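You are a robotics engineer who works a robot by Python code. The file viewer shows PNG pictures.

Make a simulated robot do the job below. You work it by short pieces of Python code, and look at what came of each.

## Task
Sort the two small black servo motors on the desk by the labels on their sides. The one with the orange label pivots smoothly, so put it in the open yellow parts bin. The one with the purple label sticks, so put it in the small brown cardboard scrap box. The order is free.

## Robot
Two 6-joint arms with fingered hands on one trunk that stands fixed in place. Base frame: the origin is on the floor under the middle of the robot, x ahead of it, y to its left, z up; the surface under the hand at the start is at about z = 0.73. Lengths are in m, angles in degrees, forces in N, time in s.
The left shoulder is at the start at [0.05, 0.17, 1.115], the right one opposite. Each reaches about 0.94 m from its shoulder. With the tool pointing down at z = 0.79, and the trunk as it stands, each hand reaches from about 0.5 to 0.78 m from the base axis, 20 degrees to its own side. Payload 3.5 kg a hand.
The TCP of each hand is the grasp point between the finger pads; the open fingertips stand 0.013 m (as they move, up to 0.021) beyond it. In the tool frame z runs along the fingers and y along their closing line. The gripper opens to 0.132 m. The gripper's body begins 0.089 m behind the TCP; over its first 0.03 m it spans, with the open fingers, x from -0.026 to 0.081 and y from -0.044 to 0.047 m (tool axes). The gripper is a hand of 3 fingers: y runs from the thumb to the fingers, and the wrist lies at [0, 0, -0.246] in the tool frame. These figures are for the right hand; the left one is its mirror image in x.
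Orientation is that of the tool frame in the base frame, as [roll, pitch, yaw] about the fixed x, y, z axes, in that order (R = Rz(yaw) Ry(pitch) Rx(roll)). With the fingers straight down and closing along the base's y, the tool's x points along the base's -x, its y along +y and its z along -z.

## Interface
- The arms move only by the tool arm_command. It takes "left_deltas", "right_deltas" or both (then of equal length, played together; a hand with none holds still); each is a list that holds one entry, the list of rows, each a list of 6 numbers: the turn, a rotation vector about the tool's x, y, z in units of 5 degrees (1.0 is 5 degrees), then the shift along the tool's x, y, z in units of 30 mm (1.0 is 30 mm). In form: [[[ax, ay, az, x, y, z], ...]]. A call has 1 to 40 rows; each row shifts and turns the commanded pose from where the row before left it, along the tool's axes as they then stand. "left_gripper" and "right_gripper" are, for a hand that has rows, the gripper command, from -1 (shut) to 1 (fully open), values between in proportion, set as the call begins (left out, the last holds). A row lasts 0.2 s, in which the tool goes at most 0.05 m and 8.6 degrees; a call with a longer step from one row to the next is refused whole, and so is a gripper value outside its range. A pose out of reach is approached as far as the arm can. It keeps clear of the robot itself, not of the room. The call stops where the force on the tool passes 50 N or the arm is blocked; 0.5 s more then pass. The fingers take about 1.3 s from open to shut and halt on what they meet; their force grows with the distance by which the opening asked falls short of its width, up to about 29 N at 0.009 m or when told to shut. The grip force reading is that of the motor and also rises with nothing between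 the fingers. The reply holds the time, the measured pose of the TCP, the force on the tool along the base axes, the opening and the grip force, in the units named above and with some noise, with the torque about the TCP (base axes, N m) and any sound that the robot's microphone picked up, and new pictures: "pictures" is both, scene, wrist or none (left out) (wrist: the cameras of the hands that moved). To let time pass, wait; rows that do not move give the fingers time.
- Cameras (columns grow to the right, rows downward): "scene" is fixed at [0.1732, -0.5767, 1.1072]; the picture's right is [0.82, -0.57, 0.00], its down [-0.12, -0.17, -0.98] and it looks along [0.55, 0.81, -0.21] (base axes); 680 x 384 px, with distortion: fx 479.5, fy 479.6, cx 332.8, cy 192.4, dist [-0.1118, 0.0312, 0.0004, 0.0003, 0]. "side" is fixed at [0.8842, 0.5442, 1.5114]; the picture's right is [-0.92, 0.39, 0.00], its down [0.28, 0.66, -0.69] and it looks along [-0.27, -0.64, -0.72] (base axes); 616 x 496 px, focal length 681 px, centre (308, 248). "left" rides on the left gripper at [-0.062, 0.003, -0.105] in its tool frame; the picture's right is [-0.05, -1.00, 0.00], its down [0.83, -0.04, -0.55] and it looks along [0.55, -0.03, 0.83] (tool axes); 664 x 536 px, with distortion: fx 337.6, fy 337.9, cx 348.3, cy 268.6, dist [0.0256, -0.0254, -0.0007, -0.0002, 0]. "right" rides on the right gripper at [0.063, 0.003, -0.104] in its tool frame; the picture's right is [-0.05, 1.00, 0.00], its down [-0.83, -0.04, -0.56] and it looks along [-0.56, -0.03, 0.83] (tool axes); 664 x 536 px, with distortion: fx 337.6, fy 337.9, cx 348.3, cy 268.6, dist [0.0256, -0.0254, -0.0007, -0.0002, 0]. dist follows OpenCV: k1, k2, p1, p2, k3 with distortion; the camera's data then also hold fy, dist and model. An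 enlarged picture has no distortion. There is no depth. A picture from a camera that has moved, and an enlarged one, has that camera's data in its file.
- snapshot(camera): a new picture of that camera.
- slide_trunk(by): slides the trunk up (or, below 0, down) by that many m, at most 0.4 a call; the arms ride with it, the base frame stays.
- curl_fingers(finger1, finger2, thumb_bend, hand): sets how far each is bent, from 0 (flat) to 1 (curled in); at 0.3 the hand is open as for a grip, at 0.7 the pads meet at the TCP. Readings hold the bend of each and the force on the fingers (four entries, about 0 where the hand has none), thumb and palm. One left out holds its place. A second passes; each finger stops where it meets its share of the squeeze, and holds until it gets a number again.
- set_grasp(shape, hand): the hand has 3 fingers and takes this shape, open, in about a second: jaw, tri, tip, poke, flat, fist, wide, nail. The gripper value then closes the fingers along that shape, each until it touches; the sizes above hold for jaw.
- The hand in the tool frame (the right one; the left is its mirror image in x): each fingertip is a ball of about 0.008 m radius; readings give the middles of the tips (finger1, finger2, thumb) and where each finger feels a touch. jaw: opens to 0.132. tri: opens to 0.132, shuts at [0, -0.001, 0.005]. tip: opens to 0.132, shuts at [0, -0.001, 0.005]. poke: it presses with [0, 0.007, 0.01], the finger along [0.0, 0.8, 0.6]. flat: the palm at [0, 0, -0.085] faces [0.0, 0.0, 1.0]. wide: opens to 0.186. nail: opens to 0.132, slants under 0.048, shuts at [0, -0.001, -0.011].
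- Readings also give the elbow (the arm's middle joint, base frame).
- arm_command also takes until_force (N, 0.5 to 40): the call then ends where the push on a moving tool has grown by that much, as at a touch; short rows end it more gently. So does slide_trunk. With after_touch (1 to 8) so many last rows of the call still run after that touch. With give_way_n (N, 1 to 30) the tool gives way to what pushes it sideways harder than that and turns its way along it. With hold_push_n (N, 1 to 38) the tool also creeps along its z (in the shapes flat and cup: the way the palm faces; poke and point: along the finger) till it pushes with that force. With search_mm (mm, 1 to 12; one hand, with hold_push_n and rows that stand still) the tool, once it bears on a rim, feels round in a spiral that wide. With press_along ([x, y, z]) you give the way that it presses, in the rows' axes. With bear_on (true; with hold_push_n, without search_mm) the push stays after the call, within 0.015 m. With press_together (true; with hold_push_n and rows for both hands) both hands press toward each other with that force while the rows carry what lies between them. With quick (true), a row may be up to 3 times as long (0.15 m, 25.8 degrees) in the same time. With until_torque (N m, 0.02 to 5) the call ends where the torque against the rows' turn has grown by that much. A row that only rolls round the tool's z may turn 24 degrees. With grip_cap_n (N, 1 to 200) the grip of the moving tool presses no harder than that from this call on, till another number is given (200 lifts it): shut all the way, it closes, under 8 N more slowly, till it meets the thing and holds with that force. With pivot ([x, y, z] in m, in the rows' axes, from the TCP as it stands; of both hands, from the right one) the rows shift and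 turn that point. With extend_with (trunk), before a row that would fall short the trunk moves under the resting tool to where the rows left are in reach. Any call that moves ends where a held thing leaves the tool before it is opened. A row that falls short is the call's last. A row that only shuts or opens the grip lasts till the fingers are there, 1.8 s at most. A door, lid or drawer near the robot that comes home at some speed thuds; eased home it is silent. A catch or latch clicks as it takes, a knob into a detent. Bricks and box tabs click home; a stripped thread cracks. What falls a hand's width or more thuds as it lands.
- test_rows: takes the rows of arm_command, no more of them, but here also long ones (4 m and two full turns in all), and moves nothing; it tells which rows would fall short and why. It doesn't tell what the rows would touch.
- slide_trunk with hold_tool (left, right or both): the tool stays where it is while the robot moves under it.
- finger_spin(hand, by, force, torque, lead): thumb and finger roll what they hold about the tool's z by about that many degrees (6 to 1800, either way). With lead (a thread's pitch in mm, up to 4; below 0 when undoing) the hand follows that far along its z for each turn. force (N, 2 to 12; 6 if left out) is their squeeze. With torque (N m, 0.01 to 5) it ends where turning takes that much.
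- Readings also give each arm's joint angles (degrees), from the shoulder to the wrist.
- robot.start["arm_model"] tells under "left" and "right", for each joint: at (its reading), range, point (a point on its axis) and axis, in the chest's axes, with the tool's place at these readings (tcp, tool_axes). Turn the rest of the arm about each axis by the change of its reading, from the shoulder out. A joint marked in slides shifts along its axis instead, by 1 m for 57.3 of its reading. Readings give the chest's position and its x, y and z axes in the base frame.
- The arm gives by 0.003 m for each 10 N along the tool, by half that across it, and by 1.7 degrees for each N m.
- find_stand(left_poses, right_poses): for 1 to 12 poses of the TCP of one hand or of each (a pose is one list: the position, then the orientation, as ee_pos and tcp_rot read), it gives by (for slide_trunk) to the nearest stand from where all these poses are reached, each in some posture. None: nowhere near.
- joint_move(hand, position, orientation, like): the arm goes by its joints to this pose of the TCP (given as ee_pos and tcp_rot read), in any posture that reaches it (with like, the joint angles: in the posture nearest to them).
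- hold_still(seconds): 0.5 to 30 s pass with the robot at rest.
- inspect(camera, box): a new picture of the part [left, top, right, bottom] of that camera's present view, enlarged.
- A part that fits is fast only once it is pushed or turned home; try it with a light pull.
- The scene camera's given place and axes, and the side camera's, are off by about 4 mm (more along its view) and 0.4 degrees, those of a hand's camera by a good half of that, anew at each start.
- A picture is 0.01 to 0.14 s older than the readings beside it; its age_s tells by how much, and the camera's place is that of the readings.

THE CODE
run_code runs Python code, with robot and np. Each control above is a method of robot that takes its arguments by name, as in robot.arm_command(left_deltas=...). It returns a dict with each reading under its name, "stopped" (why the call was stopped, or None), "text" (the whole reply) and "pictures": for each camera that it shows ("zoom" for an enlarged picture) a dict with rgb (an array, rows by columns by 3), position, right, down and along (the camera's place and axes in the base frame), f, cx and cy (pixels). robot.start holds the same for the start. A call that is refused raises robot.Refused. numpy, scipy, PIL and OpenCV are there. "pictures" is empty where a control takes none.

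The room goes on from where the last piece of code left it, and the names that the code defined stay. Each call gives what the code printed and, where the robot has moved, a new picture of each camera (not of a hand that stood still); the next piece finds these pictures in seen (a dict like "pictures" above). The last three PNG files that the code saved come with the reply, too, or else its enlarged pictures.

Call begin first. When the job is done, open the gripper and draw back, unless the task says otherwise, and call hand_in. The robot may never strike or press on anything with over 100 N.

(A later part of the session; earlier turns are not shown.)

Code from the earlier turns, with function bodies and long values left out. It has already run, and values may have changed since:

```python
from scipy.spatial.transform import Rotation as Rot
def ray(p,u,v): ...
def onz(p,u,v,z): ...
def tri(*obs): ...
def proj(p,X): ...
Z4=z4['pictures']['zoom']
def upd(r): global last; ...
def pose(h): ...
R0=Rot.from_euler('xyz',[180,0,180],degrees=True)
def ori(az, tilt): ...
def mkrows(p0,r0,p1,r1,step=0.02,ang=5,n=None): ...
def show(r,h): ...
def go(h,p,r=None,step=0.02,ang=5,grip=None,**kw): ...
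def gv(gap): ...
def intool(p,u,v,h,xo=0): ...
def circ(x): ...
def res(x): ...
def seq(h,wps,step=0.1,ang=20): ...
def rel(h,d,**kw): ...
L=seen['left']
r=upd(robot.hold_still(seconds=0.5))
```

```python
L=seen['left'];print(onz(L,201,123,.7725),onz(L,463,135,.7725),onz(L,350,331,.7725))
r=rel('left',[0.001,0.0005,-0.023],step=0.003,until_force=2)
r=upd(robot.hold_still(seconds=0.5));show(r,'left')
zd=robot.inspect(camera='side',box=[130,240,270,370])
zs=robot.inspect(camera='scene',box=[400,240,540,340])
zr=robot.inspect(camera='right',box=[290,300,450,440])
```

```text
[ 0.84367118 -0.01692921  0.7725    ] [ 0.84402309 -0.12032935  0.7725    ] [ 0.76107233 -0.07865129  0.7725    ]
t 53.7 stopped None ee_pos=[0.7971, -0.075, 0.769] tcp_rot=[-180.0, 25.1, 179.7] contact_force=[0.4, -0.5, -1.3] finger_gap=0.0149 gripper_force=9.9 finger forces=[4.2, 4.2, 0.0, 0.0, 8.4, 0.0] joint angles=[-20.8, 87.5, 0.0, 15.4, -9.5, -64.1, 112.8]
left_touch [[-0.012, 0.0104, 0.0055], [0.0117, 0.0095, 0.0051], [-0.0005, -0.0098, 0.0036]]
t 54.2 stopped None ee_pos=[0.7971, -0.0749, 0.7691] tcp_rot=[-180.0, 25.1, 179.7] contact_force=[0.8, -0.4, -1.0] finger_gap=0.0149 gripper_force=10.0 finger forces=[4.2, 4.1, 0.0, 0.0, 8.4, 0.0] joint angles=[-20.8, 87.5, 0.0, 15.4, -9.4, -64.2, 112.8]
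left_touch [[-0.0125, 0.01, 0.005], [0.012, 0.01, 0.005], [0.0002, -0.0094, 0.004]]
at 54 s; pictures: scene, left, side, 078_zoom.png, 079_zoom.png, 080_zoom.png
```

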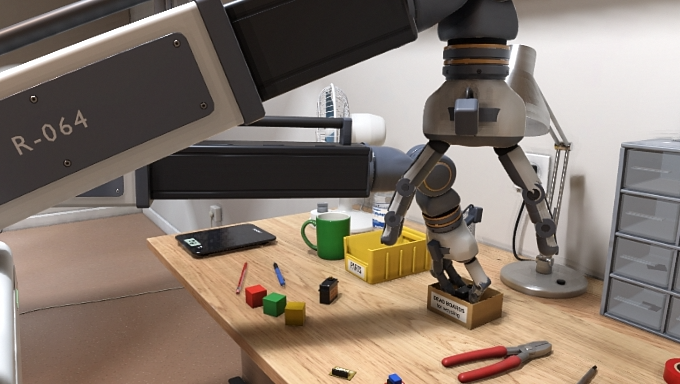

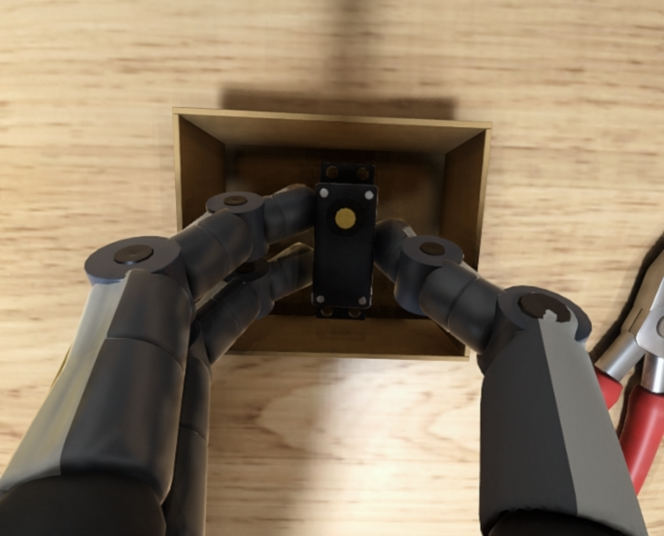

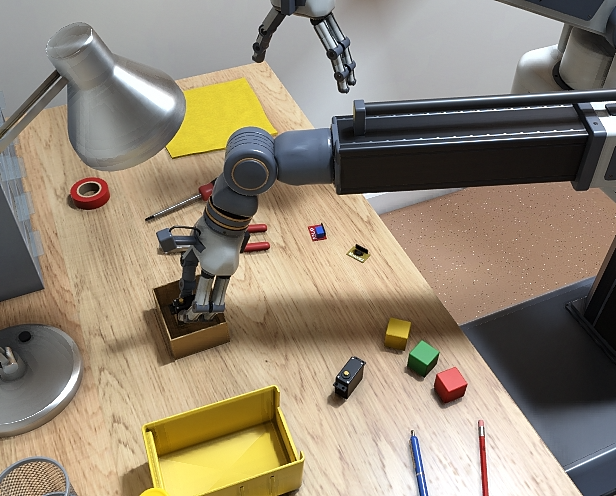

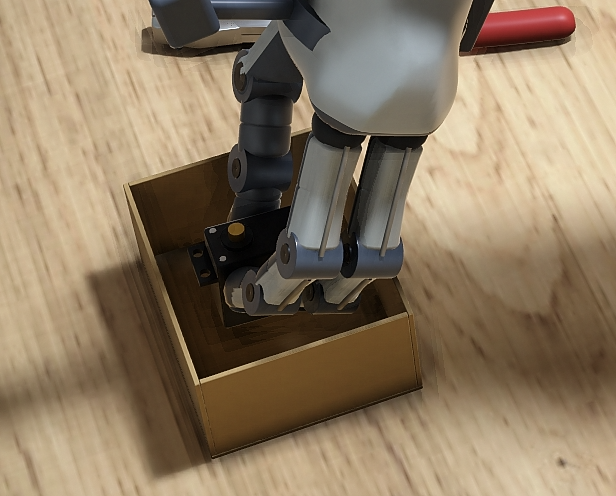

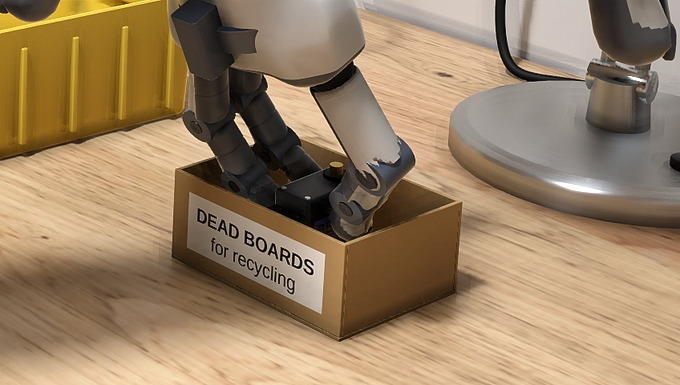

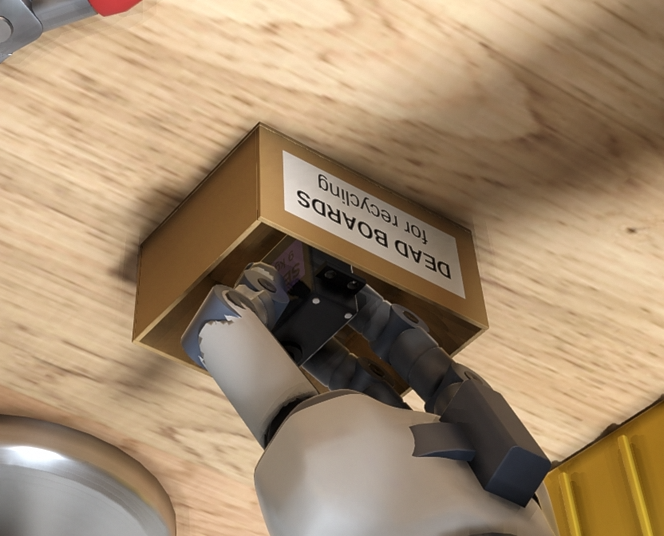

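```python
r=rel('left',[0.001,-0.0003,-0.009],step=0.001,until_force=1.5)
r=upd(robot.hold_still(seconds=0.7));show(r,'left');print(r['left_mean force'])
zd=robot.inspect(camera='side',box=[130,240,270,370])
zs=robot.inspect(camera='scene',box=[400,240,540,340])
zr=robot.inspect(camera='right',box=[290,300,450,440])
```

```text
t 57.0 stopped stopped in row 10 (left hand): the force on the tool changed by as much as was asked; the commanded pose now lies on the row's line, as far along as the tool got ee_pos=[0.798, -0.0739, 0.762] tcp_rot=[-180.0, 25.0, 179.6] contact_force=[-0.5, -0.3, 0.3] finger_gap=0.015 gripper_force=9.9 finger forces=[4.1, 4.7, 0.0, 0.0, 8.9, 0.0] joint angles=[-20.8, 86.8, 0.0, 15.4, -9.5, -63.5, 112.9]
left_touch [[-0.0126, 0.0099, 0.0049], [0.012, 0.0096, 0.0057], [0.0, -0.0098, 0.0042]]
t 57.7 stopped None ee_pos=[0.7981, -0.0739, 0.762] tcp_rot=[-179.9, 25.0, 179.7] contact_force=[-1.4, -0.7, -1.2] finger_gap=0.015 gripper_force=10.2 finger forces=[4.1, 4.7, 0.1, 0.1, 8.8, 0.0] joint angles=[-20.8, 86.8, 0.0, 15.4, -9.5, -63.5, 112.9]
left_touch [[-0.0124, 0.0096, 0.0043], [0.0113, 0.0098, 0.005], [0.0005, -0.0104, 0.0047]]
[0.1, -0.11, -0.05]
at 58 s; pictures: scene, left, side, 084_zoom.png, 085_zoom.png, 086_zoom.png
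```

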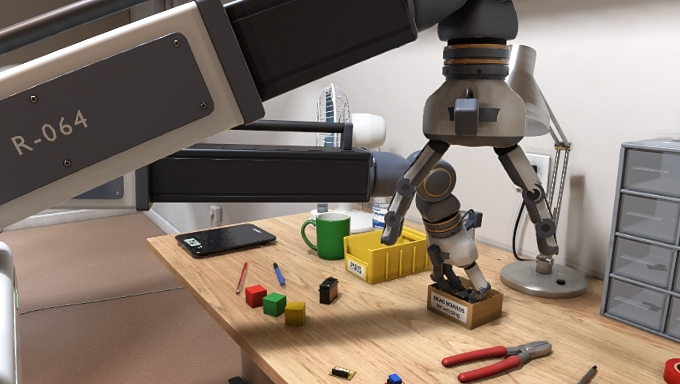

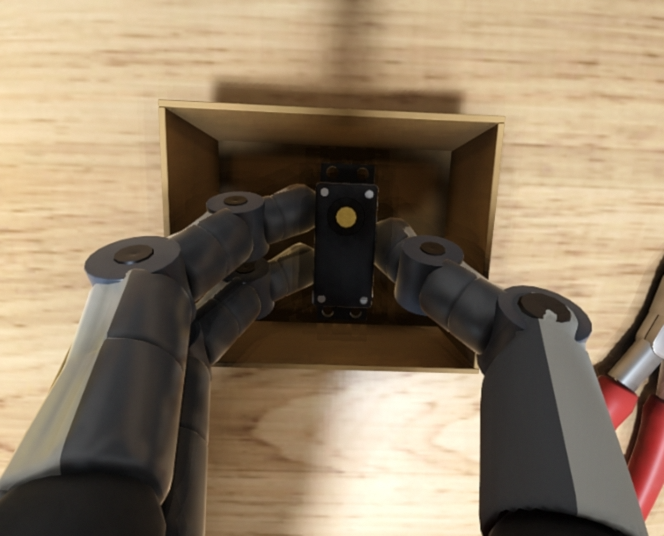

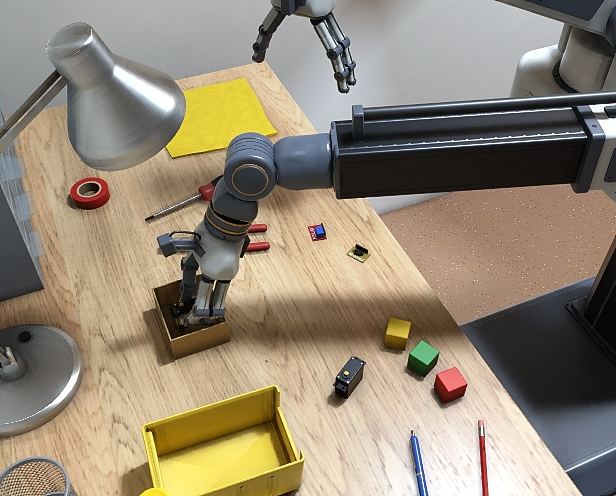

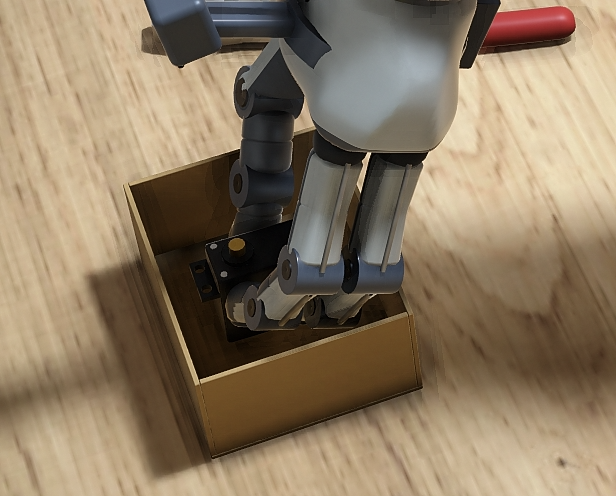

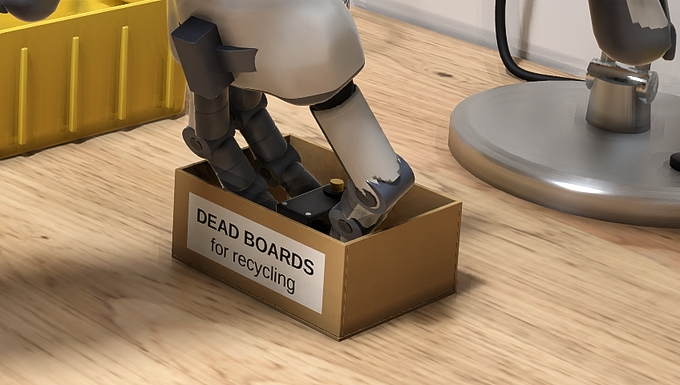

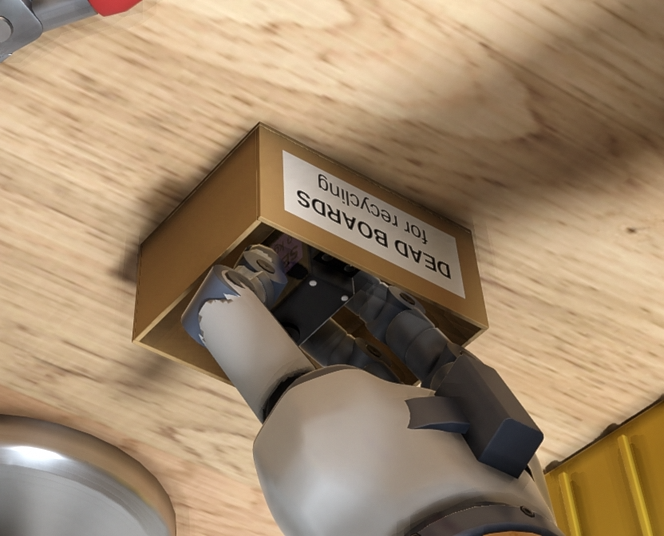

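```python
r=upd(robot.arm_command(left_deltas=[[[0]*6]*4],left_gripper=gv(0.025)));show(r,'left')
zl=robot.inspect(camera='left',box=[140,80,540,400])
if r['left_finger forces'][4]<0.6 and max(r['left_finger forces'][:2])<0.6:
    r=rel('left',[0,0,0.012],step=0.003)
    r=rel('left',[-0.002,0,0.04],step=0.006,grip=gv(0.031))
    r=rel('left',[-0.04,0.0,0.02],step=0.012)
zd=robot.inspect(camera='side',box=[130,240,270,370])
```

```text
t 59.2 stopped None ee_pos=[0.7981, -0.0738, 0.7621] tcp_rot=[-179.9, 25.0, 179.7] contact_force=[0.4, 0.0, -0.5] finger_gap=0.0234 gripper_force=0.0 finger forces=[0.0, 0.1, 0.0, 0.0, 0.2, 0.0] joint angles=[-20.8, 86.8, 0.0, 15.4, -9.5, -63.5, 112.9]
t 60.7 stopped None ee_pos=[0.7988, -0.0741, 0.7731] tcp_rot=[-179.9, 25.0, 179.7] contact_force=[-0.4, 0.7, -0.4] finger_gap=0.0236 gripper_force=0.0 finger forces=[0.0, 0.1, 0.0, 0.0, 0.0, 0.0] joint angles=[-20.7, 87.8, 0.0, 15.4, -9.4, -64.5, 112.7]
t 62.5 stopped None ee_pos=[0.7956, -0.0736, 0.8132] tcp_rot=[-179.9, 25.0, 179.7] contact_force=[0.1, 0.0, -0.8] finger_gap=0.0291 gripper_force=0.1 finger forces=[0.1, 0.1, 0.0, 0.1, 0.0, 0.1] joint angles=[-20.8, 91.2, 0.0, 15.2, -9.2, -67.7, 112.2]
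t 63.7 stopped None ee_pos=[0.7556, -0.0748, 0.8347] tcp_rot=[-179.9, 25.0, 179.7] contact_force=[-0.1, -0.1, 0.3] finger_gap=0.0291 gripper_force=0.1 finger forces=[0.0, 0.1, 0.1, 0.0, 0.1, 0.1] joint angles=[-22.1, 93.1, 0.0, 13.1, -9.6, -69.8, 113.2]
at 64 s; pictures: scene, left, side, 089_zoom.png, 093_zoom.png
```

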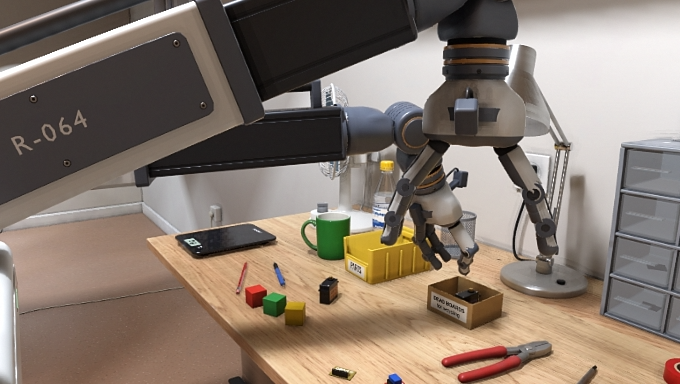

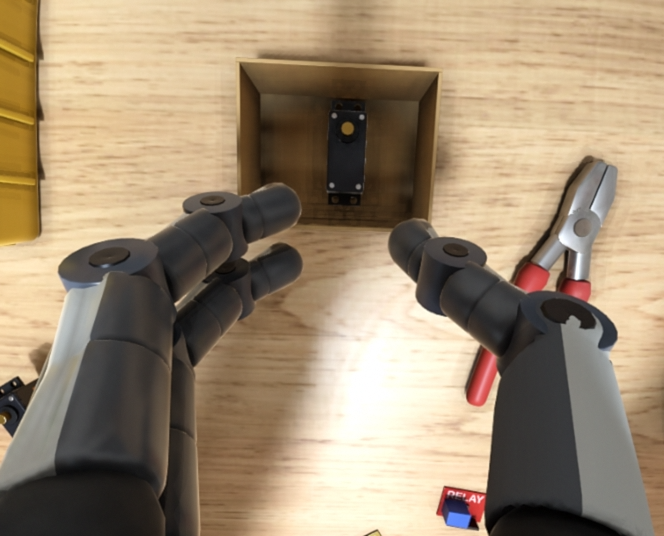

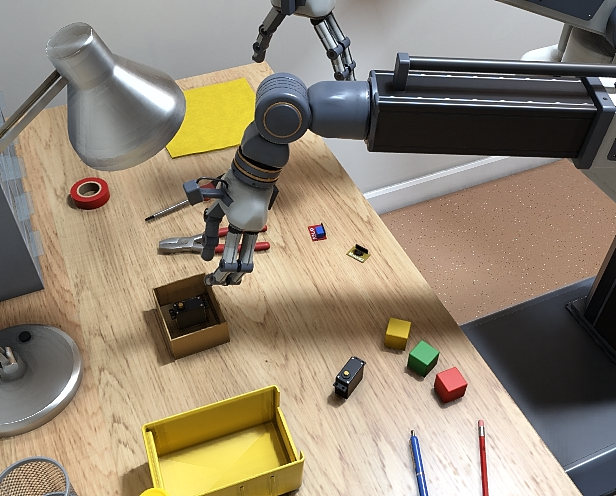

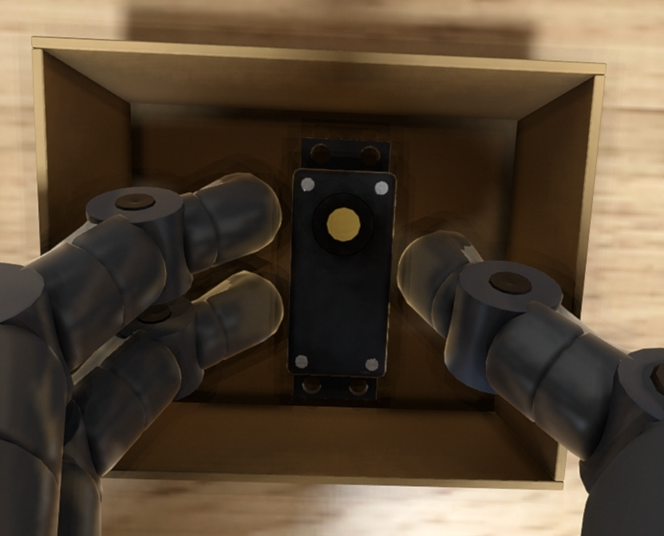

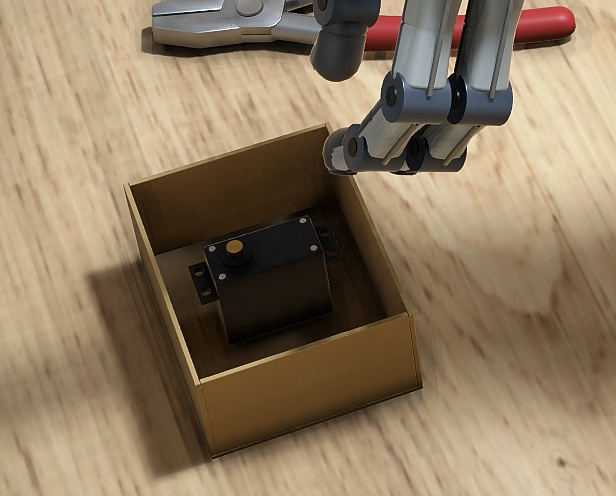

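```python
def ori2(az,s): return Rot.from_euler('z',az,degrees=True)*R0*Rot.from_euler('x',-s,degrees=True)
print(ori2(-94,16).as_matrix().round(2))
rows=seq('left',[([0.72,0.06,0.88],ori(-45,10)),([0.795,0.16,0.88],ori2(-94,16))],0.02,6)
print(len(rows),robot.test_rows(left_deltas=[rows])['text'])
r=go('left',[0.72,0.04,0.88],ori(-45,12),step=0.015,grip=gv(0.04))
r=go('left',[0.795,0.16,0.88],ori2(-94,16),step=0.015)
r=upd(robot.hold_still(seconds=0.5));show(r,'left')
zs=robot.inspect(camera='scene',box=[320,200,460,300])
```

```text
[[ 0.07  0.96  0.27]
 [ 1.   -0.07 -0.02]
 [ 0.    0.28 -0.96]]
17 every row is in reach
left fingertips at the last pose, as now bent (base frame): [[0.819, 0.146, 0.88], [0.82, 0.17, 0.881], [0.774, 0.161, 0.868]]
t 66.2 stopped None ee_pos=[0.721, 0.0398, 0.8794] tcp_rot=[179.7, 12.2, 134.9] contact_force=[0.7, -0.8, 0.6] finger_gap=0.0385 gripper_force=0.1 finger forces=[0.0, 0.0, 0.0, 0.0, 0.0, 0.1] joint angles=[-8.5, 98.7, 0.0, 13.0, 7.0, -88.7, 53.9]
t 68.7 stopped None ee_pos=[0.7942, 0.1598, 0.8806] tcp_rot=[164.7, 0.1, 85.9] contact_force=[-0.4, -0.2, -0.5] finger_gap=0.0385 gripper_force=0.2 finger forces=[0.0, 0.0, 0.0, 0.0, 0.0, 0.1] joint angles=[-0.5, 97.9, 0.0, 15.1, 1.0, -82.5, -3.6]
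t 69.2 stopped None ee_pos=[0.7939, 0.1601, 0.8806] tcp_rot=[164.5, 0.0, 86.1] contact_force=[0.3, -0.5, -0.1] finger_gap=0.0385 gripper_force=0.1 finger forces=[0.0, 0.0, 0.0, 0.0, 0.0, 0.0] joint angles=[-0.5, 97.9, 0.0, 15.1, 0.9, -82.5, -3.5]
at 69 s; pictures: scene, left, side, 099_zoom.png
```

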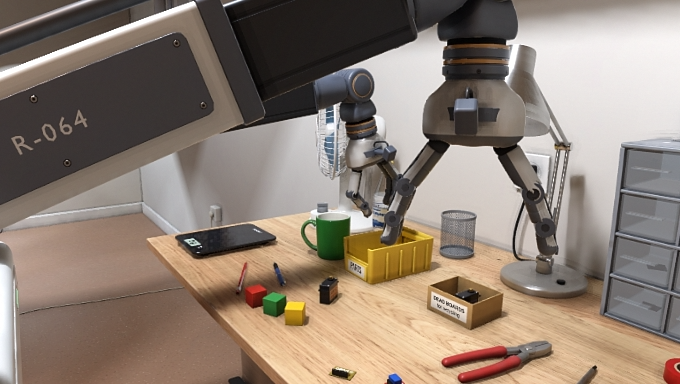

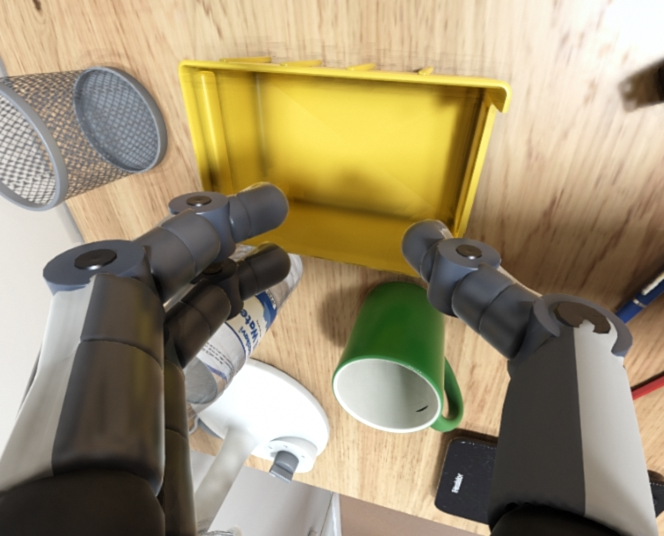

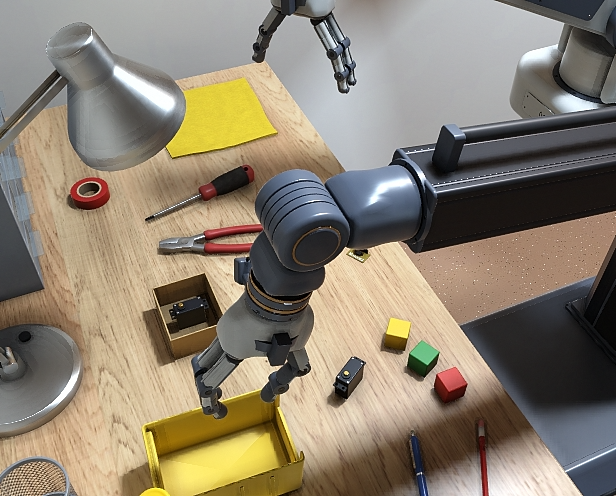

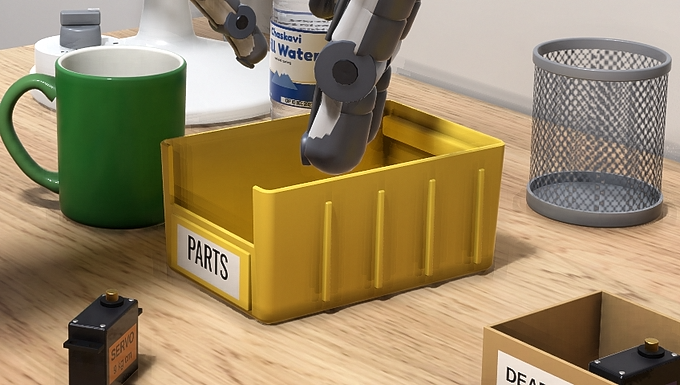

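```python
L=seen['left'];ZS=zs['pictures']['zoom']
print('rim',[onz(L,*uv,.803).round(4) for uv in [(180,61),(511,82),(400,270)]])
print('floor',[onz(L,*uv,.731).round(4) for uv in [(256,75),(266,200),(440,221)]])
print('front wall top',tri((ZS,253,245),(Z4,414,318)),tri((ZS,174,204),(Z4,455,424)), onz(L,489,112,.768),onz(L,458,230,.768))
r=go('left',[0.70,0.13,0.87],ori2(-120,12),step=0.015)
r=go('left',[0.6365,0.1095,0.815],ori2(-147.6,9),step=0.012,grip=gv(0.038))
r=upd(robot.hold_still(seconds=0.5));show(r,'left')
zl=robot.inspect(camera='left',box=[220,40,480,250])
zs=robot.inspect(camera='scene',box=[270,230,400,320])
```

```text
rim [array([0.9077, 0.1029, 0.803 ]), array([0.7429, 0.1116, 0.803 ]), array([0.7834, 0.2144, 0.803 ])]
floor [array([0.9038, 0.1133, 0.731 ]), array([0.9111, 0.2074, 0.731 ]), array([0.7628, 0.211 , 0.731 ])]
front wall top (array([0.7439, 0.127 , 0.7699]), [0.0019, 0.0019]) (array([0.7472, 0.201 , 0.7705]), [0.0022, 0.0022]) [0.74622335 0.12833257 0.768     ] [0.75105093 0.19967346 0.768     ]
t 71.1 stopped None ee_pos=[0.7023, 0.1299, 0.868] tcp_rot=[167.6, 0.0, 60.1] contact_force=[-1.2, 0.3, -1.1] finger_gap=0.0385 gripper_force=0.1 finger forces=[0.1, 0.1, 0.0, 0.1, 0.0, 0.0] joint angles=[-1.3, 98.1, 0.0, 10.9, 5.8, -87.1, -28.3]
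t 73.1 stopped None ee_pos=[0.6363, 0.1103, 0.8149] tcp_rot=[171.1, 0.0, 32.1] contact_force=[0.5, -0.1, -0.1] finger_gap=0.0369 gripper_force=0.1 finger forces=[0.1, 0.1, 0.0, 0.0, 0.0, 0.0] joint angles=[-2.9, 93.7, 0.0, 8.4, 7.2, -88.6, -54.7]
t 73.6 stopped None ee_pos=[0.6365, 0.1105, 0.8149] tcp_rot=[171.2, 0.1, 32.3] contact_force=[0.1, 0.3, 0.0] finger_gap=0.0369 gripper_force=0.0 finger forces=[0.1, 0.0, 0.0, 0.0, 0.0, 0.0] joint angles=[-2.9, 93.7, 0.0, 8.4, 7.2, -88.6, -54.7]
at 74 s; pictures: scene, left, side, 104_zoom.png, 105_zoom.png
```

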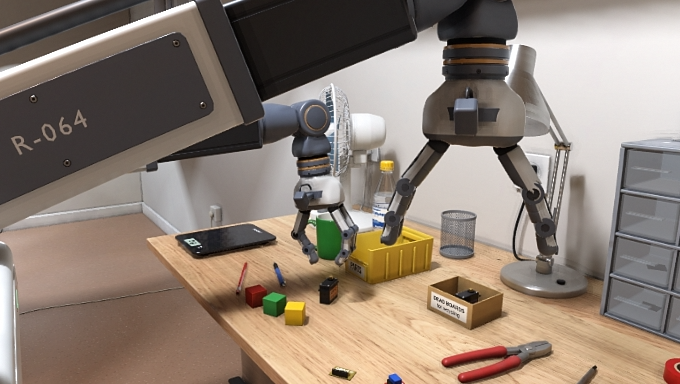

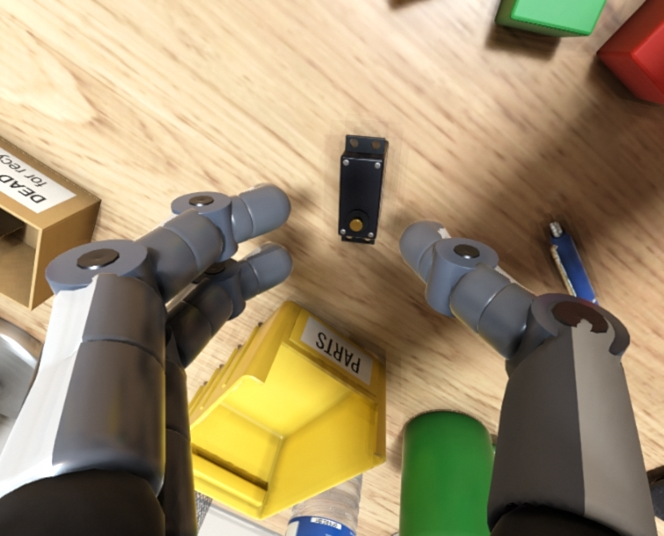

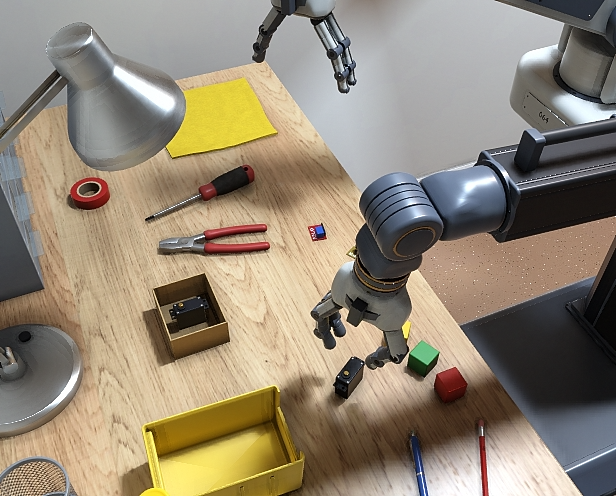

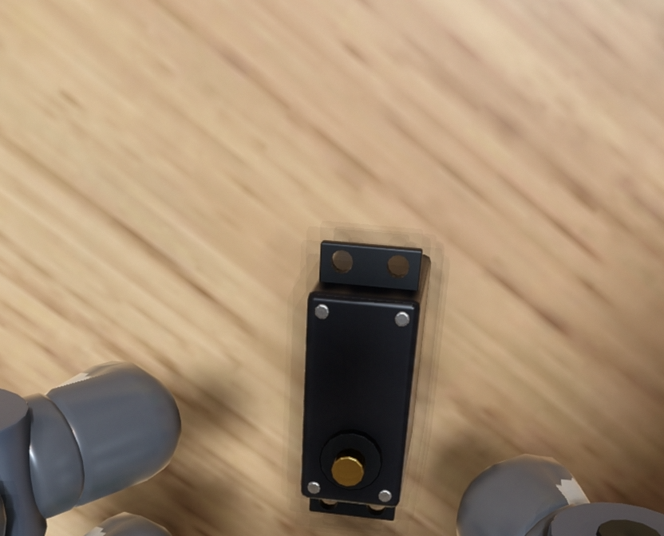

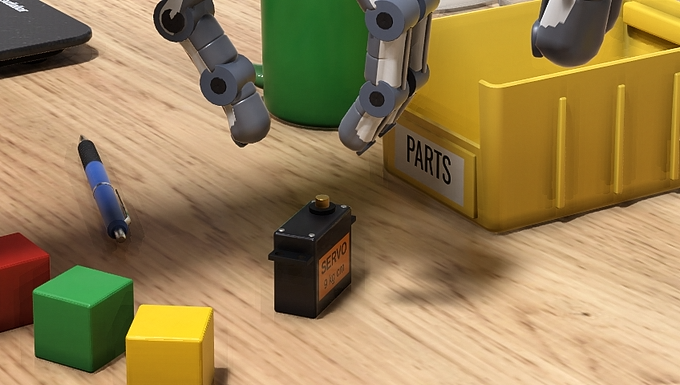

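```python
ZL=zl['pictures']['zoom']
os_=np.array([onz(ZL,*uv,.765) for uv in [(321,311),(402,318),(385,496),(314,487)]]);c=os_.mean(0);print(c)
d=os_[0]+os_[1]-os_[2]-os_[3];print(np.degrees(np.arctan2(d[1],d[0])),np.linalg.norm(d)/2)
P,R=pose('left');c2=c+R.apply([0.0005,-0.003,0]);print(c2)
T=c2-R.apply([0,0,0.004]);T[2]=0.76;print(T)
r=go('left',[T[0],T[1],0.785],ori2(-147.6,9),step=0.008,until_force=3)
r=go('left',[T[0],T[1],0.7595],ori2(-147.6,9),step=0.004,until_force=3)
r=upd(robot.hold_still(seconds=0.5));show(r,'left')
zl=robot.inspect(camera='left',box=[220,130,480,340])
zs=robot.inspect(camera='scene',box=[270,230,400,320])
```

```text
[0.63897245 0.10818201 0.765     ]
-147.37702847289714 0.03574616596714313
[0.63781022 0.11095469 0.76454017]
[0.63748906 0.11147563 0.76      ]
t 75.2 stopped None ee_pos=[0.6357, 0.1115, 0.7866] tcp_rot=[171.2, 0.1, 32.3] contact_force=[-0.7, -0.2, 0.8] finger_gap=0.0369 gripper_force=0.1 finger forces=[0.0, 0.0, 0.0, 0.1, 0.0, 0.0] joint angles=[-2.7, 90.7, 0.0, 8.3, 7.2, -85.6, -55.2]
t 77.1 stopped None ee_pos=[0.636, 0.1114, 0.758] tcp_rot=[170.8, -0.1, 32.3] contact_force=[-1.1, -0.5, -0.9] finger_gap=0.0369 gripper_force=0.1 finger forces=[0.1, 0.0, 0.1, 0.1, 0.0, 0.0] joint angles=[-2.6, 87.9, 0.0, 8.4, 7.5, -82.6, -55.7]
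t 77.6 stopped None ee_pos=[0.6361, 0.1114, 0.7582] tcp_rot=[170.8, -0.1, 32.3] contact_force=[0.6, -0.4, -0.4] finger_gap=0.0369 gripper_force=0.0 finger forces=[0.0, 0.1, 0.0, 0.0, 0.1, 0.0] joint angles=[-2.6, 87.9, 0.0, 8.4, 7.5, -82.6, -55.7]
at 78 s; pictures: scene, left, side, 110_zoom.png, 111_zoom.png
```

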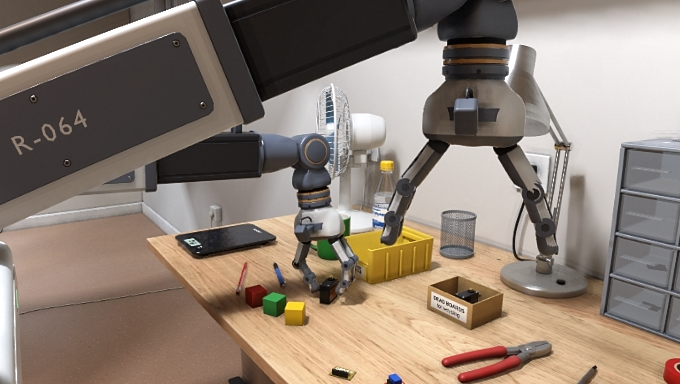

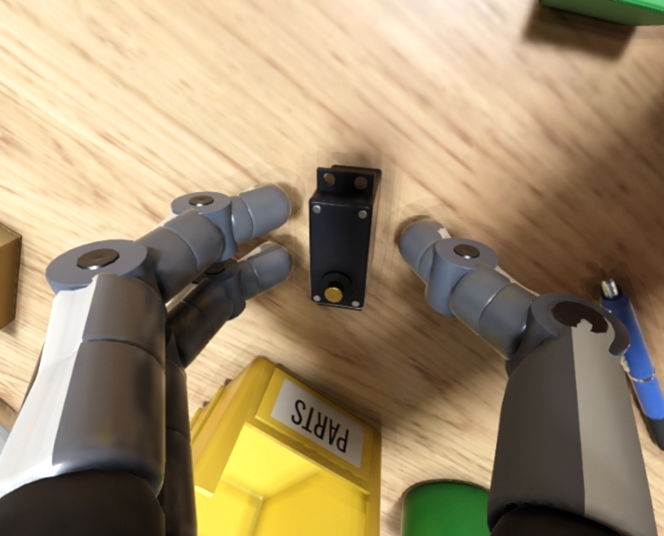

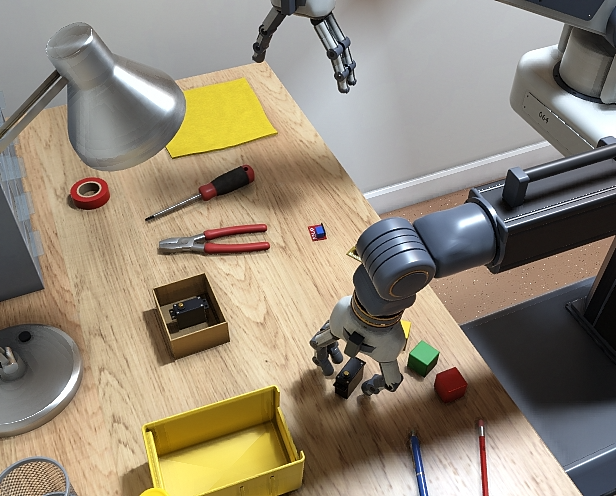

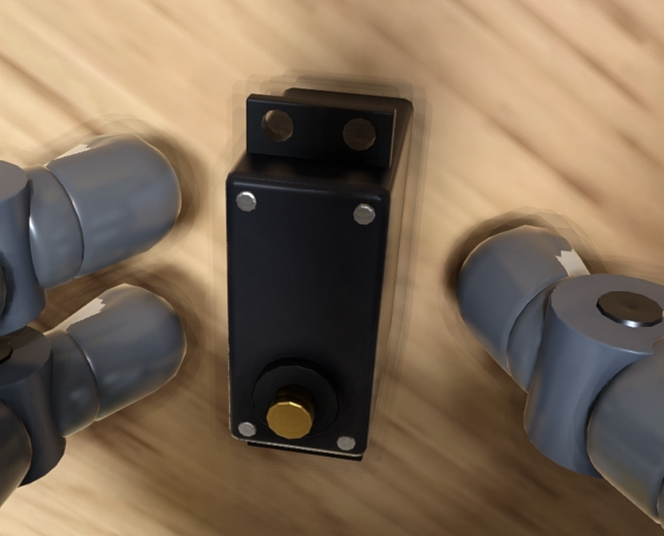

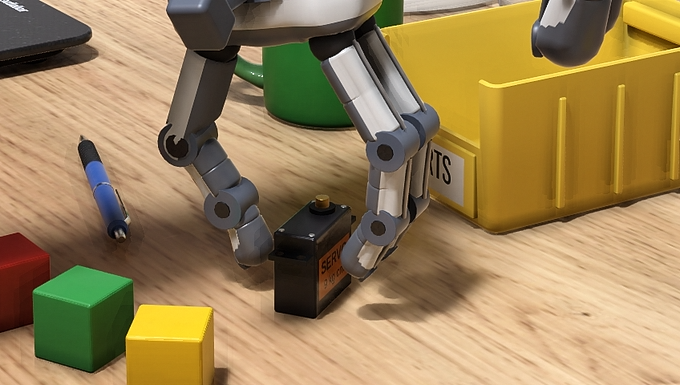

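```python
r=rel('left',[0.0013,-0.0003,0.0012],step=0.002)
r=upd(robot.arm_command(left_deltas=[[[0]*6]*6],left_gripper=-1,grip_cap_n=10));show(r,'left');print(r['left_fingertips'])
Pg,Rg=pose('left')
zl=robot.inspect(camera='left',box=[220,130,480,340])
r=rel('left',[0,0,0.02],step=0.005)
zl2=robot.inspect(camera='left',box=[220,130,480,340])
zs=robot.inspect(camera='scene',box=[270,230,400,320])
```

```text
t 78.0 stopped None ee_pos=[0.6384, 0.1105, 0.7597] tcp_rot=[170.8, -0.1, 32.3] contact_force=[0.1, 0.0, -0.4] finger_gap=0.0369 gripper_force=0.0 finger forces=[0.1, 0.0, 0.0, 0.1, 0.0, 0.0] joint angles=[-2.6, 88.0, 0.0, 8.4, 7.5, -82.7, -55.7]
t 80.0 stopped None ee_pos=[0.6383, 0.1105, 0.7595] tcp_rot=[170.8, -0.1, 32.3] contact_force=[0.6, -0.2, 0.2] finger_gap=0.0145 gripper_force=10.1 finger forces=[5.2, 4.3, 0.0, 0.0, 9.4, 0.0] joint angles=[-2.6, 88.0, 0.0, 8.4, 7.5, -82.7, -55.7]
left_touch [[-0.0107, 0.0095, 0.0047], [0.0127, 0.0109, 0.004], [-0.0003, -0.0094, 0.0056]]
[[-0.0115, 0.0161, 0.005], [0.0123, 0.017, 0.0054], [-0.0002, -0.0156, 0.0044]]
t 81.5 stopped None ee_pos=[0.6385, 0.1098, 0.7806] tcp_rot=[170.8, -0.1, 32.3] contact_force=[-0.5, -0.1, -0.1] finger_gap=0.0145 gripper_force=10.5 finger forces=[5.2, 4.1, 0.0, 0.0, 9.5, 0.0] joint angles=[-2.7, 90.1, 0.0, 8.5, 7.5, -84.7, -55.3]
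left_touch [[-0.0106, 0.0097, 0.0051], [0.0117, 0.0108, 0.0045], [-0.0005, -0.0097, 0.0056]]
at 81 s; pictures: scene, left, side, 115_zoom.png, 117_zoom.png, 118_zoom.png
```

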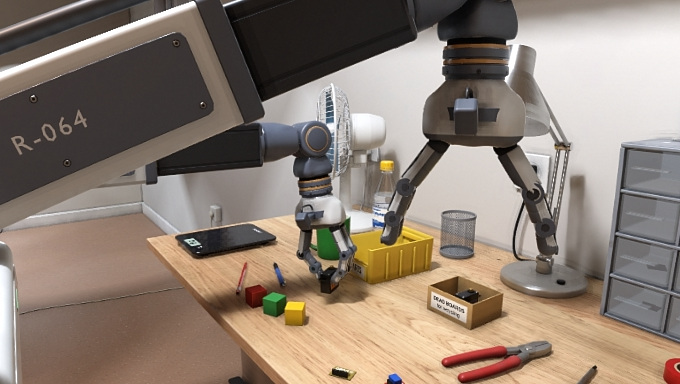

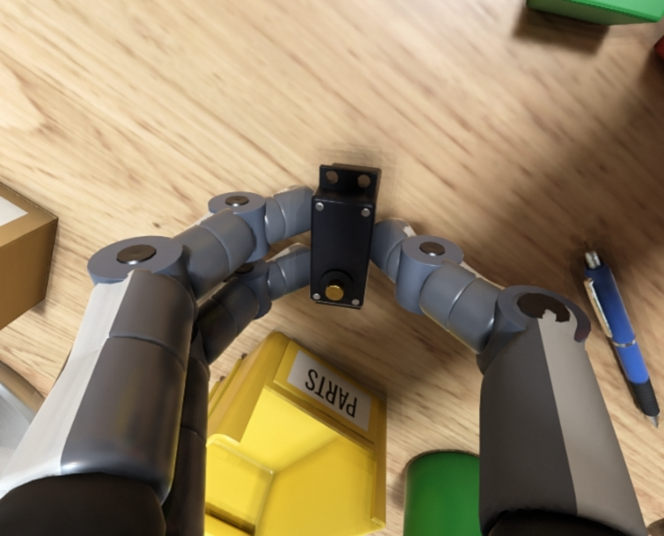

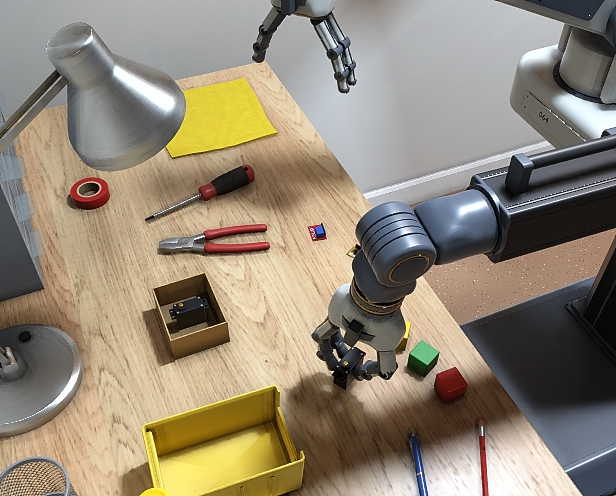

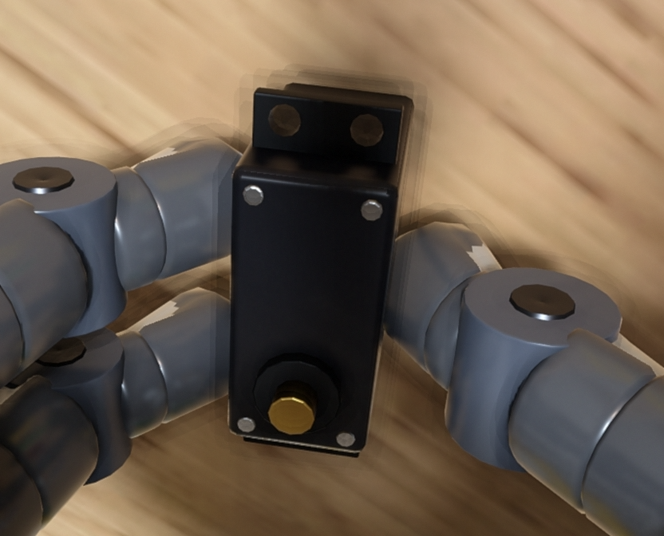

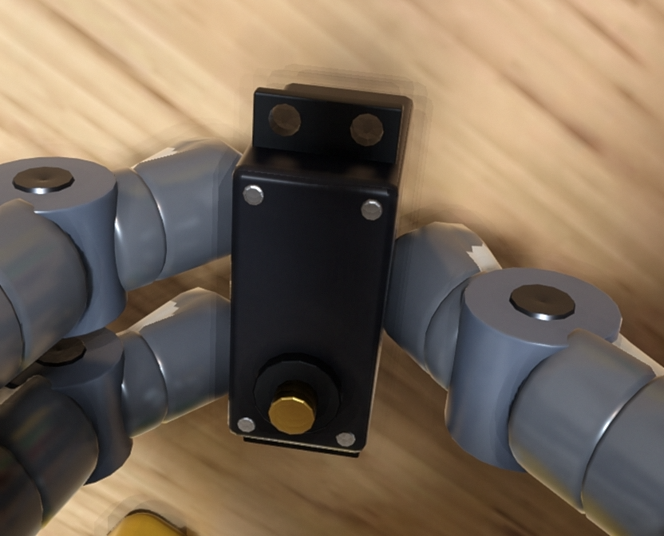

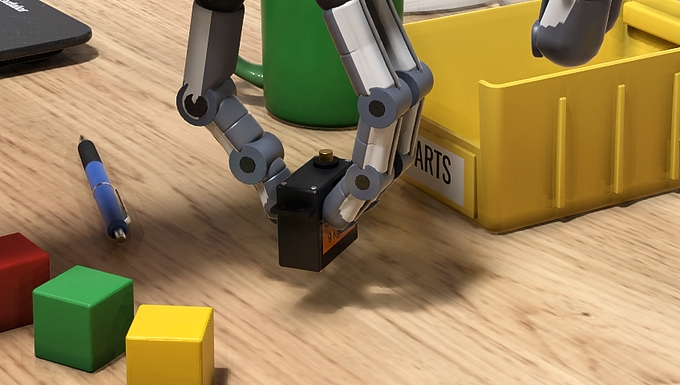

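```python
rows=seq('left',[([0.6385,0.11,0.855],ori2(-147.6,9)),([0.72,0.15,0.855],ori2(-94,14)),([0.808,0.160,0.855],ori2(-94,16)),([0.812,0.160,0.762],ori2(-94,16))],0.02,6)
print(len(rows),robot.test_rows(left_deltas=[rows])['text'])
r=rel('left',[0,0,0.075],step=0.012)
r=go('left',[0.72,0.15,0.855],ori2(-94,14),step=0.012,ang=4)
r=go('left',[0.808,0.160,0.853],ori2(-94,16),step=0.01)
r=upd(robot.hold_still(seconds=0.5));show(r,'left')
zd=robot.inspect(camera='side',box=[120,320,340,496])
```

```text
23 every row is in reach
left fingertips at the last pose, as now bent (base frame): [[0.828, 0.148, 0.761], [0.83, 0.172, 0.761], [0.798, 0.162, 0.753]]
t 83.3 stopped None ee_pos=[0.6398, 0.1096, 0.8558] tcp_rot=[170.8, -0.1, 32.3] contact_force=[-1.0, 0.3, 0.0] finger_gap=0.0145 gripper_force=10.1 finger forces=[5.2, 4.3, 0.1, 0.1, 9.3, 0.0] joint angles=[-2.7, 97.6, 0.0, 8.7, 7.5, -92.2, -54.4]
left_touch [[-0.011, 0.0099, 0.0051], [0.0118, 0.0105, 0.0032], [-0.0002, -0.01, 0.0053]]
t 86.4 stopped None ee_pos=[0.7187, 0.1507, 0.8545] tcp_rot=[166.2, 0.1, 86.3] contact_force=[-0.3, 0.2, -0.5] finger_gap=0.0145 gripper_force=9.9 finger forces=[5.1, 4.2, 0.0, 0.0, 9.4, 0.0] joint angles=[-1.4, 96.7, 0.0, 11.1, 0.6, -82.8, -2.3]
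left_touch [[-0.0113, 0.0094, 0.0049], [0.0128, 0.0112, 0.0045], [0.0001, -0.0093, 0.0054]]
t 88.6 stopped None ee_pos=[0.808, 0.1601, 0.8543] tcp_rot=[164.1, 0.0, 85.9] contact_force=[0.4, 0.6, -0.2] finger_gap=0.0145 gripper_force=9.8 finger forces=[5.1, 4.1, 0.0, 0.1, 9.6, 0.0] joint angles=[-0.4, 95.6, 0.0, 15.6, 1.0, -79.6, -3.6]
left_touch [[-0.0116, 0.0094, 0.0044], [0.0119, 0.0111, 0.0041], [0.0004, -0.0106, 0.0047]]
t 89.1 stopped None ee_pos=[0.8076, 0.1601, 0.8543] tcp_rot=[163.9, 0.0, 86.0] contact_force=[-0.7, 0.0, -0.7] finger_gap=0.0145 gripper_force=9.9 finger forces=[5.1, 4.2, 0.0, 0.0, 9.4, 0.0] joint angles=[-0.4, 95.6, 0.0, 15.6, 1.0, -79.5, -3.6]
left_touch [[-0.0107, 0.01, 0.005], [0.0116, 0.0114, 0.0052], [0.0, -0.0094, 0.0047]]
at 89 s; pictures: scene, left, side, 125_zoom.png
```

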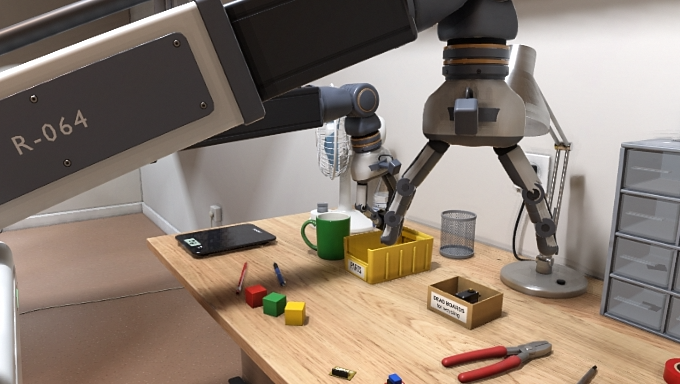

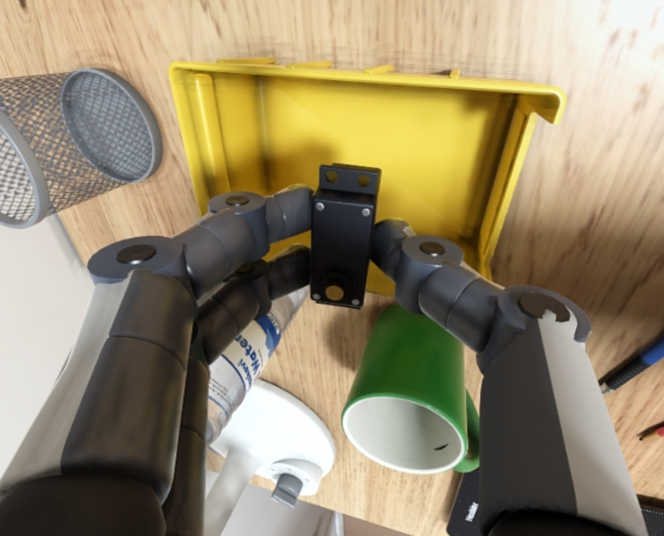

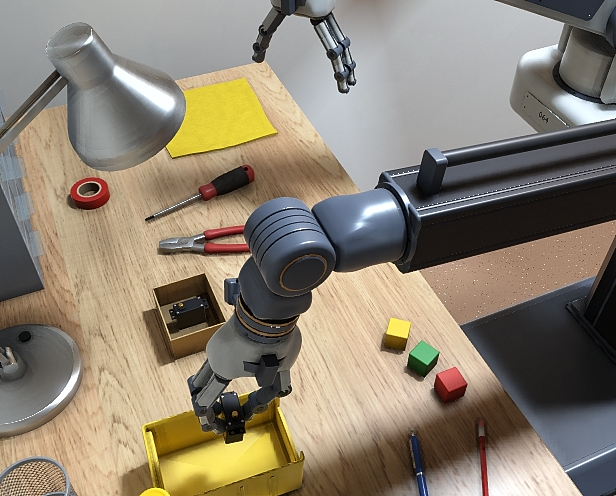

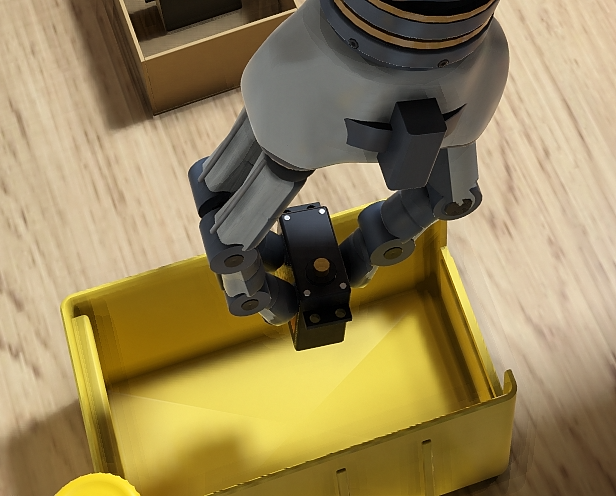

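```python
r=go('left',[0.812,0.1605,0.80],ori2(-94,16),step=0.006,until_force=2.5)
if not r['stopped']: r=rel('left',[0.001,0,-0.026],step=0.004,until_force=2.5)
r=upd(robot.hold_still(seconds=0.7));show(r,'left');print(r['left_mean force'])
zd=robot.inspect(camera='side',box=[120,320,340,496])
zs=robot.inspect(camera='scene',box=[320,190,460,300])
```

```text
t 91.7 stopped None ee_pos=[0.8119, 0.1629, 0.7982] tcp_rot=[163.9, 0.0, 86.0] contact_force=[-0.4, -0.2, -0.3] finger_gap=0.0145 gripper_force=10.0 finger forces=[5.1, 4.2, 0.0, 0.0, 9.4, 0.1] joint angles=[-0.3, 91.1, 0.0, 15.7, 1.0, -75.0, -3.9]
left_touch [[-0.0113, 0.0098, 0.0046], [0.0115, 0.0107, 0.0041], [0.0003, -0.0094, 0.0049]]
t 93.5 stopped None ee_pos=[0.8142, 0.1615, 0.7727] tcp_rot=[163.9, 0.0, 86.0] contact_force=[0.5, 0.0, -0.5] finger_gap=0.0145 gripper_force=9.9 finger forces=[5.1, 4.2, 0.0, 0.0, 9.5, 0.1] joint angles=[-0.3, 88.9, 0.0, 15.8, 1.0, -72.8, -3.9]
left_touch [[-0.0108, 0.0101, 0.0048], [0.0119, 0.0099, 0.0044], [-0.0004, -0.0092, 0.0045]]
t 94.2 stopped None ee_pos=[0.814, 0.1614, 0.7729] tcp_rot=[163.9, 0.0, 86.0] contact_force=[-0.2, 0.2, 0.0] finger_gap=0.0145 gripper_force=9.9 finger forces=[5.1, 4.3, 0.1, 0.1, 9.3, 0.1] joint angles=[-0.3, 89.0, 0.0, 15.8, 1.0, -72.9, -3.8]
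left_touch [[-0.011, 0.0102, 0.0052], [0.0122, 0.011, 0.0039], [-0.0001, -0.0101, 0.0047]]
[0.04, -0.07, -0.18]
at 94 s; pictures: scene, left, side, 130_zoom.png, 131_zoom.png
```

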